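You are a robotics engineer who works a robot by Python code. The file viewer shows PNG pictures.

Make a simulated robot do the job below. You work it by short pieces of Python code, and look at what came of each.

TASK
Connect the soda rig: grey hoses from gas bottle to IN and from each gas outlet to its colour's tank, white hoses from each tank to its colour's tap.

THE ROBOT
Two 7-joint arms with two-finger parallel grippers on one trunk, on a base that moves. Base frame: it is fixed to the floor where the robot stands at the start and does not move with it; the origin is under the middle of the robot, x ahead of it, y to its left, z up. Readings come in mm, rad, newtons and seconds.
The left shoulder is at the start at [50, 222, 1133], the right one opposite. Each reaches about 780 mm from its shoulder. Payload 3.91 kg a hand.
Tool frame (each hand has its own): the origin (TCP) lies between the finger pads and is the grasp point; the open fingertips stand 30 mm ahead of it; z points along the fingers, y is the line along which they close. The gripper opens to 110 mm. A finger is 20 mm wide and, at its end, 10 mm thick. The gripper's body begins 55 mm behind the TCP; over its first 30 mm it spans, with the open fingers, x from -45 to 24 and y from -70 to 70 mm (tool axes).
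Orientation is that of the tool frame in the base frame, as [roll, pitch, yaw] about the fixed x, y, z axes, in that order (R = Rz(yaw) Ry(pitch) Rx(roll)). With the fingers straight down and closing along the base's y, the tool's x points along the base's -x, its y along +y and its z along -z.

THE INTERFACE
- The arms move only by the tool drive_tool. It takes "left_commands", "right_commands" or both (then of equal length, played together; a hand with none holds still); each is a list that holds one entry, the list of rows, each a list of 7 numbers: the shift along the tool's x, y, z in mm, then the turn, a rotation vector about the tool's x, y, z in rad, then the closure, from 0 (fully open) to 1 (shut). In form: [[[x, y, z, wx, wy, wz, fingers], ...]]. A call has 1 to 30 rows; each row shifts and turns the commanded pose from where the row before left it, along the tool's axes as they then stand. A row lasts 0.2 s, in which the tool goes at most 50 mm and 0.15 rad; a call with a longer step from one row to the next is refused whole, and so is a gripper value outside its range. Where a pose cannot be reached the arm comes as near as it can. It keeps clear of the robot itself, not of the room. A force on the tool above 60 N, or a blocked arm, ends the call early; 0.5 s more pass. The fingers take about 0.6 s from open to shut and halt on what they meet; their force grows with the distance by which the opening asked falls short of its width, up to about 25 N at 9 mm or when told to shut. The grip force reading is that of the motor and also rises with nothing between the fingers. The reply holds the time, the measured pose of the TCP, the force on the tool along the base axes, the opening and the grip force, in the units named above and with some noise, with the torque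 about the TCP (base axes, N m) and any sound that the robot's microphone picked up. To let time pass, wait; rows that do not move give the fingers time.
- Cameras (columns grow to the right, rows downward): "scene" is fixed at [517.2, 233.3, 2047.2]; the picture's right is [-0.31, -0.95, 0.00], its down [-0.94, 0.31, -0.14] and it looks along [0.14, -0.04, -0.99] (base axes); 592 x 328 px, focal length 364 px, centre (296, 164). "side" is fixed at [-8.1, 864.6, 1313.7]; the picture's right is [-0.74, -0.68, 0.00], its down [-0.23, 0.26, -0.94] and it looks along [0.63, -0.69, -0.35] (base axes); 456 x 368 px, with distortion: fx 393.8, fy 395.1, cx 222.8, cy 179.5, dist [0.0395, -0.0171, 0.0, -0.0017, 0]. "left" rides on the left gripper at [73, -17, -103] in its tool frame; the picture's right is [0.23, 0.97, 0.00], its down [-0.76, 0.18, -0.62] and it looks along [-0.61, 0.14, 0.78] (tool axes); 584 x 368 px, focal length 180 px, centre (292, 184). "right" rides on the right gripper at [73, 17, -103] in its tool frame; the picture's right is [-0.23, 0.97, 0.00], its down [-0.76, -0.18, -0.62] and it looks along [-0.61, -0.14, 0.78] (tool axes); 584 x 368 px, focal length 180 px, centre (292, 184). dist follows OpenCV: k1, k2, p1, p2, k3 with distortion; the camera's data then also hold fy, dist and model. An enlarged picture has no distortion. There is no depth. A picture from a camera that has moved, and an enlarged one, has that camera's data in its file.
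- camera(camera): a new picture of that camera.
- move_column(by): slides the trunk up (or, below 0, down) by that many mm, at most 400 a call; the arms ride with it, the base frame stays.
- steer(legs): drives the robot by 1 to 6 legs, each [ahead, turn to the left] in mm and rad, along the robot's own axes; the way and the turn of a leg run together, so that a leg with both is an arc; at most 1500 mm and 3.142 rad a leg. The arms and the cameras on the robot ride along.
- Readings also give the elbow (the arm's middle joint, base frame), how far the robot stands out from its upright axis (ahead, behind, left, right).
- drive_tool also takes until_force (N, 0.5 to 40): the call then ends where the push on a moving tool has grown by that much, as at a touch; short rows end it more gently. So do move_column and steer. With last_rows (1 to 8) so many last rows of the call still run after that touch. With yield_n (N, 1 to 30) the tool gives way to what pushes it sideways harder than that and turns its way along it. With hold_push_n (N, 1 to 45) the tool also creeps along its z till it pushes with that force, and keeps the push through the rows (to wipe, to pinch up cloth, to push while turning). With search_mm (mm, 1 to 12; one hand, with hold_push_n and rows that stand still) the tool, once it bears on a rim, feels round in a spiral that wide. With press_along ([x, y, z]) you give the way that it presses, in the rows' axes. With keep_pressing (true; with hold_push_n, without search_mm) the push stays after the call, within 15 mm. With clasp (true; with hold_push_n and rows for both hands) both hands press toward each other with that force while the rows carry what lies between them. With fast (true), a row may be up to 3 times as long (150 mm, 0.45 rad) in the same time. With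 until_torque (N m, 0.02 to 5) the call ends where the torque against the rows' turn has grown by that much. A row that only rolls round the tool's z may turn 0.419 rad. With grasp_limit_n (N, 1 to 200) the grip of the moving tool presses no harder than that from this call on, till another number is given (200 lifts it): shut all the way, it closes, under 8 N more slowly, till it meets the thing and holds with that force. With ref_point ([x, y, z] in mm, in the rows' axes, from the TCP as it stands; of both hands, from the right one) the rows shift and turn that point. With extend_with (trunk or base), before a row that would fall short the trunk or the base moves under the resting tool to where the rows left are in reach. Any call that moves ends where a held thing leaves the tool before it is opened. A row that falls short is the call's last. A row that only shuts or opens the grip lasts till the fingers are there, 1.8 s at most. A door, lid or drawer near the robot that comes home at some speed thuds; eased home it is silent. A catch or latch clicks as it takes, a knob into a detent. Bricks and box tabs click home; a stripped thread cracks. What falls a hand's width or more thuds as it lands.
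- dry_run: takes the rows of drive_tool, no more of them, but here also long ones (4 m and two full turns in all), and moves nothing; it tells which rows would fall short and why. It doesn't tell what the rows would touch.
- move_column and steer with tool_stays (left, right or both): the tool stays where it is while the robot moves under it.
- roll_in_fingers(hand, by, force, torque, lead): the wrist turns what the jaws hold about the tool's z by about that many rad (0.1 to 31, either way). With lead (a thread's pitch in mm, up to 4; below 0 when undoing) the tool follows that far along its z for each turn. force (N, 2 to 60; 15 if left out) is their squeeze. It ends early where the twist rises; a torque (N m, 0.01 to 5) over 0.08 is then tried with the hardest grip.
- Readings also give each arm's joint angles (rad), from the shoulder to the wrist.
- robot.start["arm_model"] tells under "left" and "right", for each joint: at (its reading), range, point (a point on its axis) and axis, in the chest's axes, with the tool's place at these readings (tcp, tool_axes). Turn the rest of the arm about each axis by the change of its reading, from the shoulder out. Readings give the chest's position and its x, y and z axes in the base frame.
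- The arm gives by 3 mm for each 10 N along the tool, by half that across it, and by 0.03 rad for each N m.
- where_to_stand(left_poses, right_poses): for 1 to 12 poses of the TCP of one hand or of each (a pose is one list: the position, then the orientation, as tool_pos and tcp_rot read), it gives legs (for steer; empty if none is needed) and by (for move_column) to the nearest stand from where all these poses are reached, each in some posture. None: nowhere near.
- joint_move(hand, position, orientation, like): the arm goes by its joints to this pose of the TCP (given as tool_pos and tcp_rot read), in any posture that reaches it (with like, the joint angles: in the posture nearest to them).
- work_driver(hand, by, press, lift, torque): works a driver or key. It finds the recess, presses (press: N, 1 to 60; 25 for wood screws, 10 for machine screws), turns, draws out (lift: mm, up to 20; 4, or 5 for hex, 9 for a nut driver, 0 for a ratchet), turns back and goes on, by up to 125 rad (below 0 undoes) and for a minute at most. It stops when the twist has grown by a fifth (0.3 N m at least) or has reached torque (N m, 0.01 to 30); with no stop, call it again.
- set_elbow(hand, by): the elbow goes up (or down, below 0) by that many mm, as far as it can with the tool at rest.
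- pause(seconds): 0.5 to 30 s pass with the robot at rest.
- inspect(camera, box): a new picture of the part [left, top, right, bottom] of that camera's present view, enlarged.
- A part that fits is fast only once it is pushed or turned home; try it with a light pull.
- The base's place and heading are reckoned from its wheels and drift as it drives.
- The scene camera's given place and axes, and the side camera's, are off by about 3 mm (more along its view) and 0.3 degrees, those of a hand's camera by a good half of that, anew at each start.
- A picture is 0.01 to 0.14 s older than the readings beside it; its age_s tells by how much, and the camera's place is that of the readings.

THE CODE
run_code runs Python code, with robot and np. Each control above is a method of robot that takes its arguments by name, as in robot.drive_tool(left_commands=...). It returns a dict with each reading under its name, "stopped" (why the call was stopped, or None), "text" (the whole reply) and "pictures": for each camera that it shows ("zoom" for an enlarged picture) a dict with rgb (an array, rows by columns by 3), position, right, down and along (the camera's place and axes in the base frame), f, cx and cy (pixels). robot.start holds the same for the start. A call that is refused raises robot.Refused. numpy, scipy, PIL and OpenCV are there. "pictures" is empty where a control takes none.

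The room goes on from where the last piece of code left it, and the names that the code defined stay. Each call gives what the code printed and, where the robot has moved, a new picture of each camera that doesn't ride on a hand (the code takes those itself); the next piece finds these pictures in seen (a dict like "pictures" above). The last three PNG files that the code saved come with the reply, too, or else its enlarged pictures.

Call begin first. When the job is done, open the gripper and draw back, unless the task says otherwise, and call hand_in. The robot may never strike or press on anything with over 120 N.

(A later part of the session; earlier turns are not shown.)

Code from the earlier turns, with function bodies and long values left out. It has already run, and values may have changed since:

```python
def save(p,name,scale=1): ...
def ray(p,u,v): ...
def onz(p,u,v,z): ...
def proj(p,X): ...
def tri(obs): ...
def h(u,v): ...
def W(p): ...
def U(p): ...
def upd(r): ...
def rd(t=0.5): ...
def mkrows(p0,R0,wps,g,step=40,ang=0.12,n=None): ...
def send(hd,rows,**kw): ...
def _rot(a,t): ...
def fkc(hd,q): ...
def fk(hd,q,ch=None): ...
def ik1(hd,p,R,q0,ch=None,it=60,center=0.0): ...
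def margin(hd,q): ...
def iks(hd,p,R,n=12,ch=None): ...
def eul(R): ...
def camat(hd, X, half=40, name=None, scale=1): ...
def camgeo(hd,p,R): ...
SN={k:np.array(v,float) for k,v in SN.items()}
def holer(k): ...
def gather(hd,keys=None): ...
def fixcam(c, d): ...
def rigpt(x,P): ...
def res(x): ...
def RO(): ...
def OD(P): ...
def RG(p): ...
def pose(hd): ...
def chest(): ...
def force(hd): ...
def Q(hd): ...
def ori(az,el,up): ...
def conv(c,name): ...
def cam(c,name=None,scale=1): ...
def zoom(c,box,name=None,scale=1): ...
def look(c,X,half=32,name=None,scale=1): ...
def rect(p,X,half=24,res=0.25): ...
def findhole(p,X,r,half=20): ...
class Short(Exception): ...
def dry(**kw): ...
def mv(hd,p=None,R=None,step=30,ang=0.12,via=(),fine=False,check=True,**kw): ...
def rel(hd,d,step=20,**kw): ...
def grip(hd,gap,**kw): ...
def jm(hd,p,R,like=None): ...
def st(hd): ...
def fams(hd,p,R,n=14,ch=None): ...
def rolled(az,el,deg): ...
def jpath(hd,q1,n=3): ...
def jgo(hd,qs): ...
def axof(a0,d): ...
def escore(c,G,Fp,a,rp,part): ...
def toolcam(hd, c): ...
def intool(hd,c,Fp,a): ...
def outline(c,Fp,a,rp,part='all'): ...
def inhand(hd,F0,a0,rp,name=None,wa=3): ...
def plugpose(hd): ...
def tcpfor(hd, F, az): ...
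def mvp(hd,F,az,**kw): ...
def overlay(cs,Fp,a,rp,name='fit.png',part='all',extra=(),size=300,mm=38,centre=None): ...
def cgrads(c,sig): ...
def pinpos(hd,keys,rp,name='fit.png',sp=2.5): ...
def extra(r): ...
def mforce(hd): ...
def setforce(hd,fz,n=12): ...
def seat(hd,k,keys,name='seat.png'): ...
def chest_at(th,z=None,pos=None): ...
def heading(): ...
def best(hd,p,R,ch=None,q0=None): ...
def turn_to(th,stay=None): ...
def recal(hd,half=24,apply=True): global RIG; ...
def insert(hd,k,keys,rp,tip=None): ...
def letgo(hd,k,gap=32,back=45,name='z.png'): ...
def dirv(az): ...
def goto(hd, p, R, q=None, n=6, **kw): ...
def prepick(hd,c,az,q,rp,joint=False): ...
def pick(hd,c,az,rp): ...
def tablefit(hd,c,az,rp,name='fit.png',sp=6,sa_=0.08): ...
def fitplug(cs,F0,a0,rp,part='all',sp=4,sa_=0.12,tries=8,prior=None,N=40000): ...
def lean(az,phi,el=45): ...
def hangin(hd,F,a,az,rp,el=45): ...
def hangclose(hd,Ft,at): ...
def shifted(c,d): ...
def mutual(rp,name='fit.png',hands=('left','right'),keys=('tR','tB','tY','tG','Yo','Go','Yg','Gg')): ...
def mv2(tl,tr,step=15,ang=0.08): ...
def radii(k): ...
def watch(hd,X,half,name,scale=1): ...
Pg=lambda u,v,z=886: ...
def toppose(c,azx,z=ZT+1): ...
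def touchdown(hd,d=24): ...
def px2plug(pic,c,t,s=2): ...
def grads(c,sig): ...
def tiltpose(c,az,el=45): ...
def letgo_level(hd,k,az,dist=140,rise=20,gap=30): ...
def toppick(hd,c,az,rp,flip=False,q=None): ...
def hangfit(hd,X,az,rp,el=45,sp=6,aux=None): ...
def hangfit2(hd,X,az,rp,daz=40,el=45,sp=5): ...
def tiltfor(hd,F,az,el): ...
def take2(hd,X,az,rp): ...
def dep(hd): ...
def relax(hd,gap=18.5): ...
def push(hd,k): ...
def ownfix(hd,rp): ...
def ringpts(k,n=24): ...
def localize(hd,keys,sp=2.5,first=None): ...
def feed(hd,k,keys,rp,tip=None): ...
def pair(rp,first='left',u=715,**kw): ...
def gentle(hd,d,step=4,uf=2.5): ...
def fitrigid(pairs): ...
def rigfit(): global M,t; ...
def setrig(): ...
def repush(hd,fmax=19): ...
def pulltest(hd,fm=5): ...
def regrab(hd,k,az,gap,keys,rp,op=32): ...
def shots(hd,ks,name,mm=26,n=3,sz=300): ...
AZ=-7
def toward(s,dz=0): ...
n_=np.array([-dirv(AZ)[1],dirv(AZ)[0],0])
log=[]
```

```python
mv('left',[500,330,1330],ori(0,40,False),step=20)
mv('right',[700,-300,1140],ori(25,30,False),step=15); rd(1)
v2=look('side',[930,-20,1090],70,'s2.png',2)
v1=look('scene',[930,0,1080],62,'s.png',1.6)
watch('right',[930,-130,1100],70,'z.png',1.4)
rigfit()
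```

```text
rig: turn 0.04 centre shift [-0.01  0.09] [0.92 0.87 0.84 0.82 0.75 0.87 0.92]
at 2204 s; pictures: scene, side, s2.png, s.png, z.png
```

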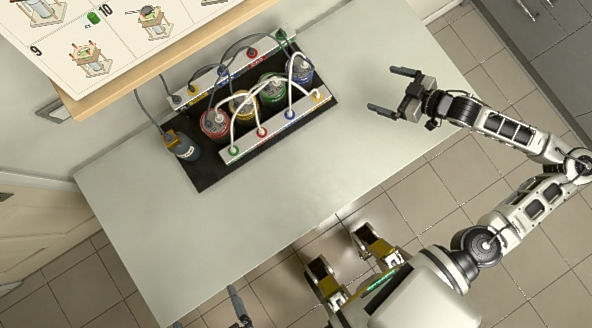

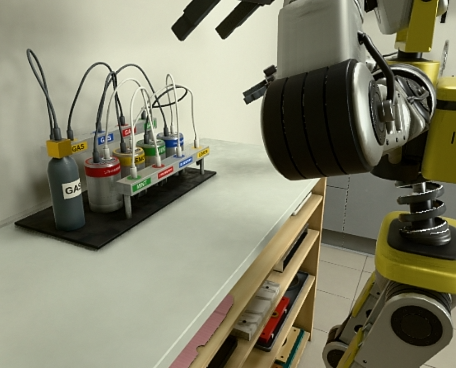

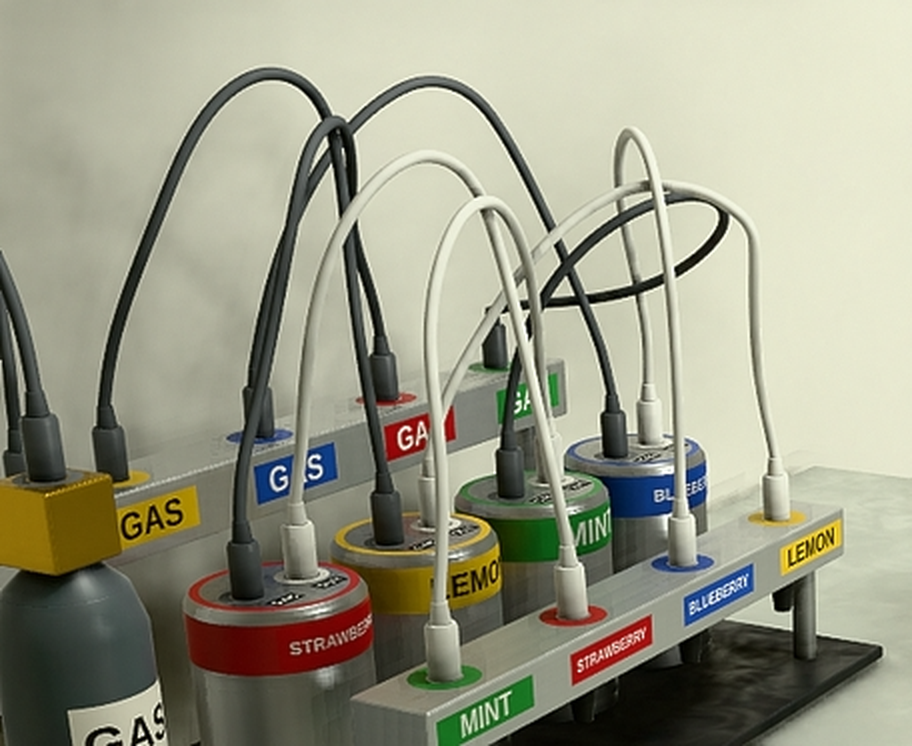

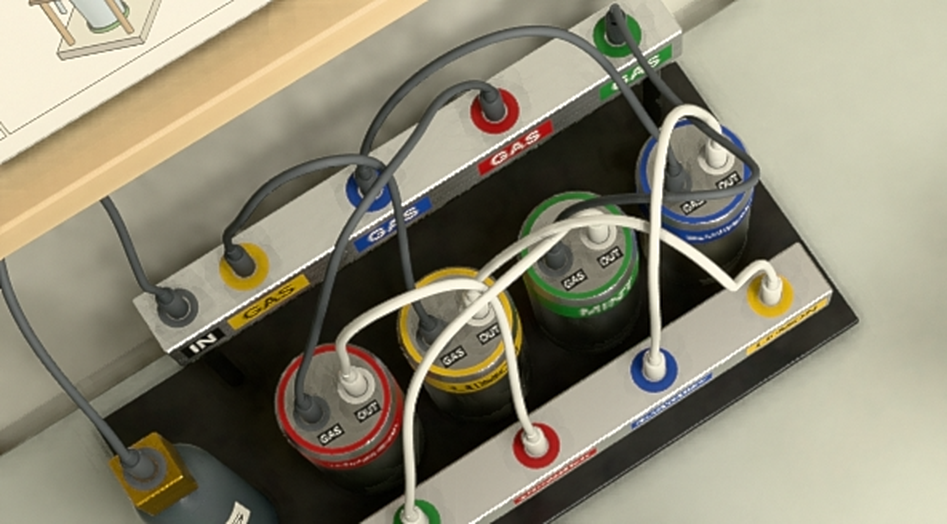

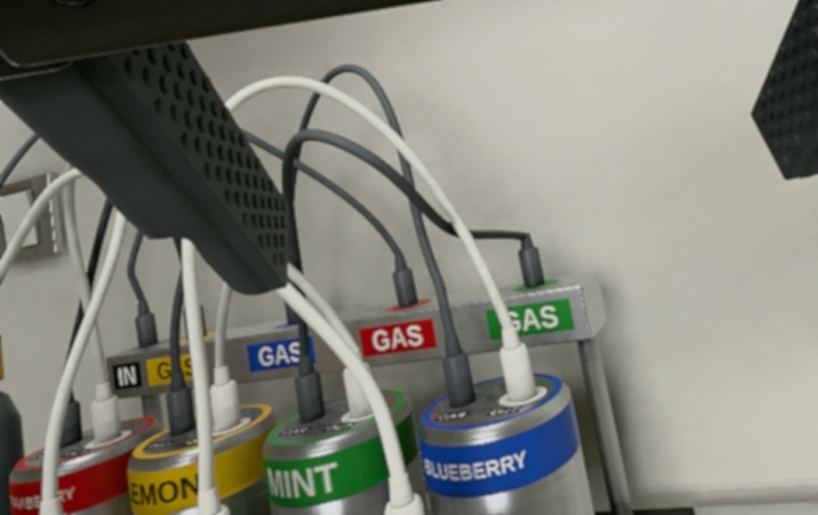

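```python
vs=zoom('scene',[200,0,420,122],'s.png',1.6)
G=SN['gG']
def gp(az,el,h=14):
    R=ori(az,el,False); return G+[0,0,h]-R@[0,0,22],R
for th in (20,30,40):
  for z in (1199,1300):
    ch=chest_at(th,z)
    out=[]
    for el in (45,60,72):
        for a_ in (40,60,80):
            q=best('right',*gp(a_,el),ch=ch,q0=np.array([1.3,0.9,-1.0,0.8,1.7,-1.4,-0.6])); out.append('%d/%d:%s'%(el,a_,'--' if q is None else '%.2f'%q[3]))
    print(th,z,' '.join(out))
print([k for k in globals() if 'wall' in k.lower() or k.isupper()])
```

```text
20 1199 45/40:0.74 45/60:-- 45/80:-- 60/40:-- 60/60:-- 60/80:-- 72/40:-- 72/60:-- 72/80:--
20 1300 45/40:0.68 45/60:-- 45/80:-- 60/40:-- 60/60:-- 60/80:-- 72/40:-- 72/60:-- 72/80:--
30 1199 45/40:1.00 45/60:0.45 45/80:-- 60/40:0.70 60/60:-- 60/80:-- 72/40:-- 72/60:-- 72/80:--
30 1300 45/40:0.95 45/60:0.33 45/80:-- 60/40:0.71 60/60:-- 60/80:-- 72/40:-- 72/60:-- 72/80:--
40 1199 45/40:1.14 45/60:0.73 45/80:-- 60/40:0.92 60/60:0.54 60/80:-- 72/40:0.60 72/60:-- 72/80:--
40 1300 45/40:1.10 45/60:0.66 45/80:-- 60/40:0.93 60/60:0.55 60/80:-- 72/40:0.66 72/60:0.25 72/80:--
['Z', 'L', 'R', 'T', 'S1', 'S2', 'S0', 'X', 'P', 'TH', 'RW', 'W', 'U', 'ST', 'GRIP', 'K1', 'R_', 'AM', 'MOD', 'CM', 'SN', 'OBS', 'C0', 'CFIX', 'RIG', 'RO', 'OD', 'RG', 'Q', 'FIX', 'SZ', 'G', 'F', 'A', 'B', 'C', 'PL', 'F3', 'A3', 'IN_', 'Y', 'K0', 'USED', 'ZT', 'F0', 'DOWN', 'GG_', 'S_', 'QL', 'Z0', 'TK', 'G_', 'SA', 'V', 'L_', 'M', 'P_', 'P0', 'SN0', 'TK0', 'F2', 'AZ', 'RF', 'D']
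at 2204 s; pictures: s.png
```

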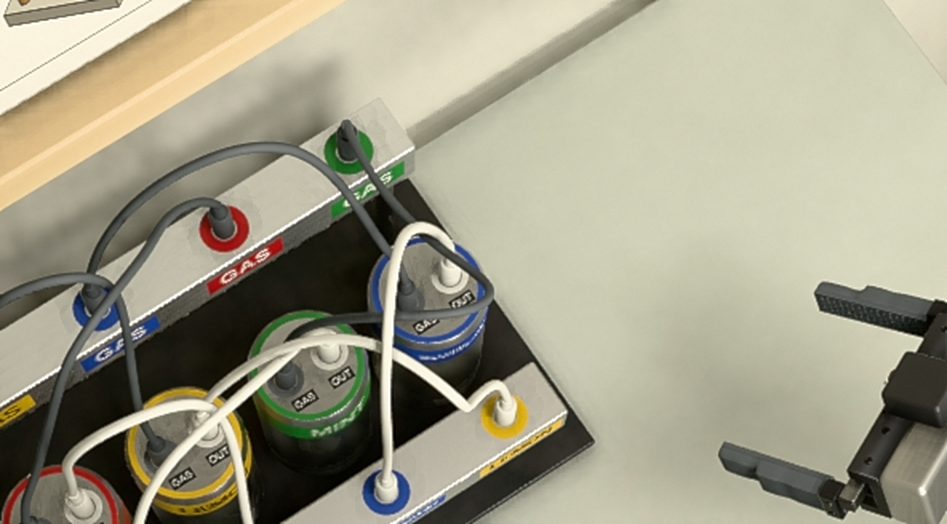

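```python
mv('right',[550,-340,1220],ori(10,45,False),step=20)
rd(5); st('left'); st('right')
v2=look('side',[930,50,1080],105,'s2.png',1.8)
v1=look('scene',[930,30,1060],80,'s.png',1.6)
rigfit()
```

```text
left [ 500.4   328.44 1330.27] az 0.2 el 40.1 xz -0.76 q [ 2.45  1.44 -1.15  2.25  1.85 -1.89  0.86] gap 109.9 F [-0.34  0.62  0.5 ]
right [ 547.3  -340.52 1218.87] az 10.4 el 45.0 xz -0.71 q [ 1.6   1.86 -0.85  2.38  1.81 -1.36  0.44] gap 109.4 F [0.65 0.44 0.2 ]
rig: turn 0.05 centre shift [-0.04  0.14] [0.91 0.87 0.84 0.83 0.75 0.87 0.93]
at 2212 s; pictures: scene, side, s2.png, s.png
```

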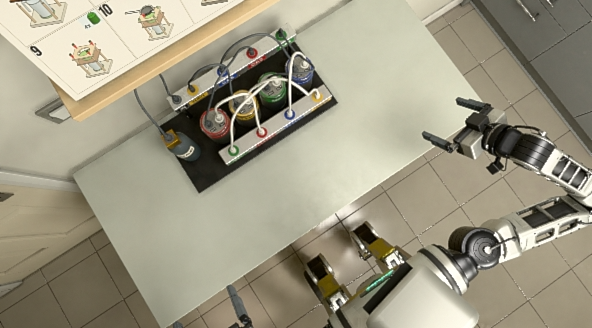

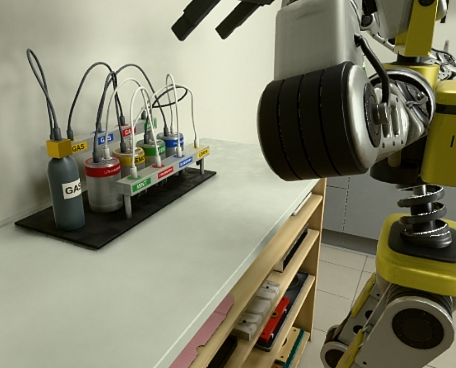

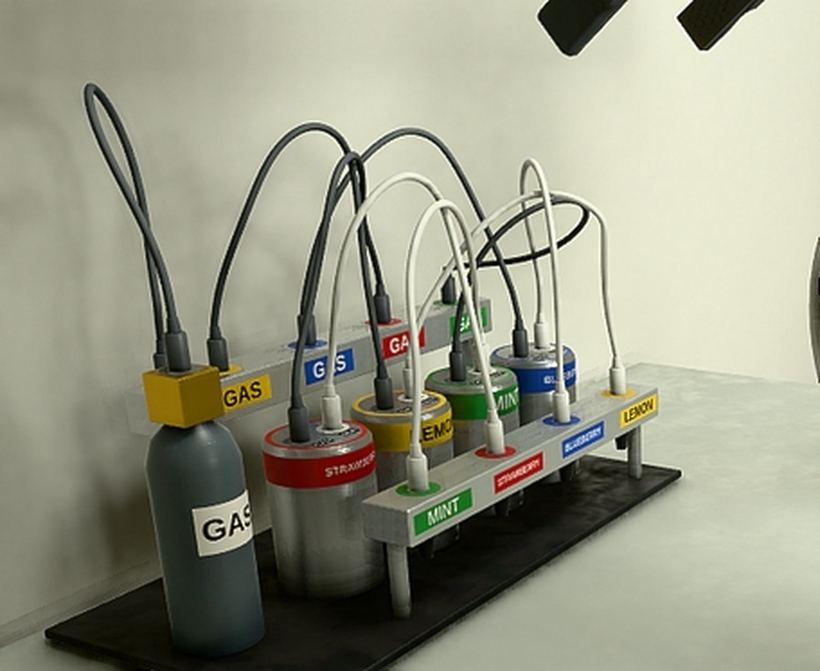

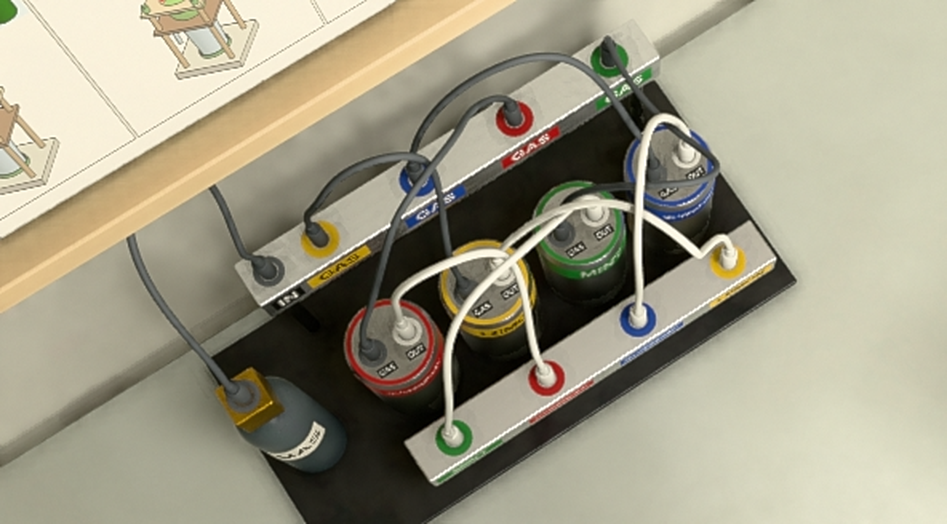

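Request:
hand_in()

```text
Handed in.
```

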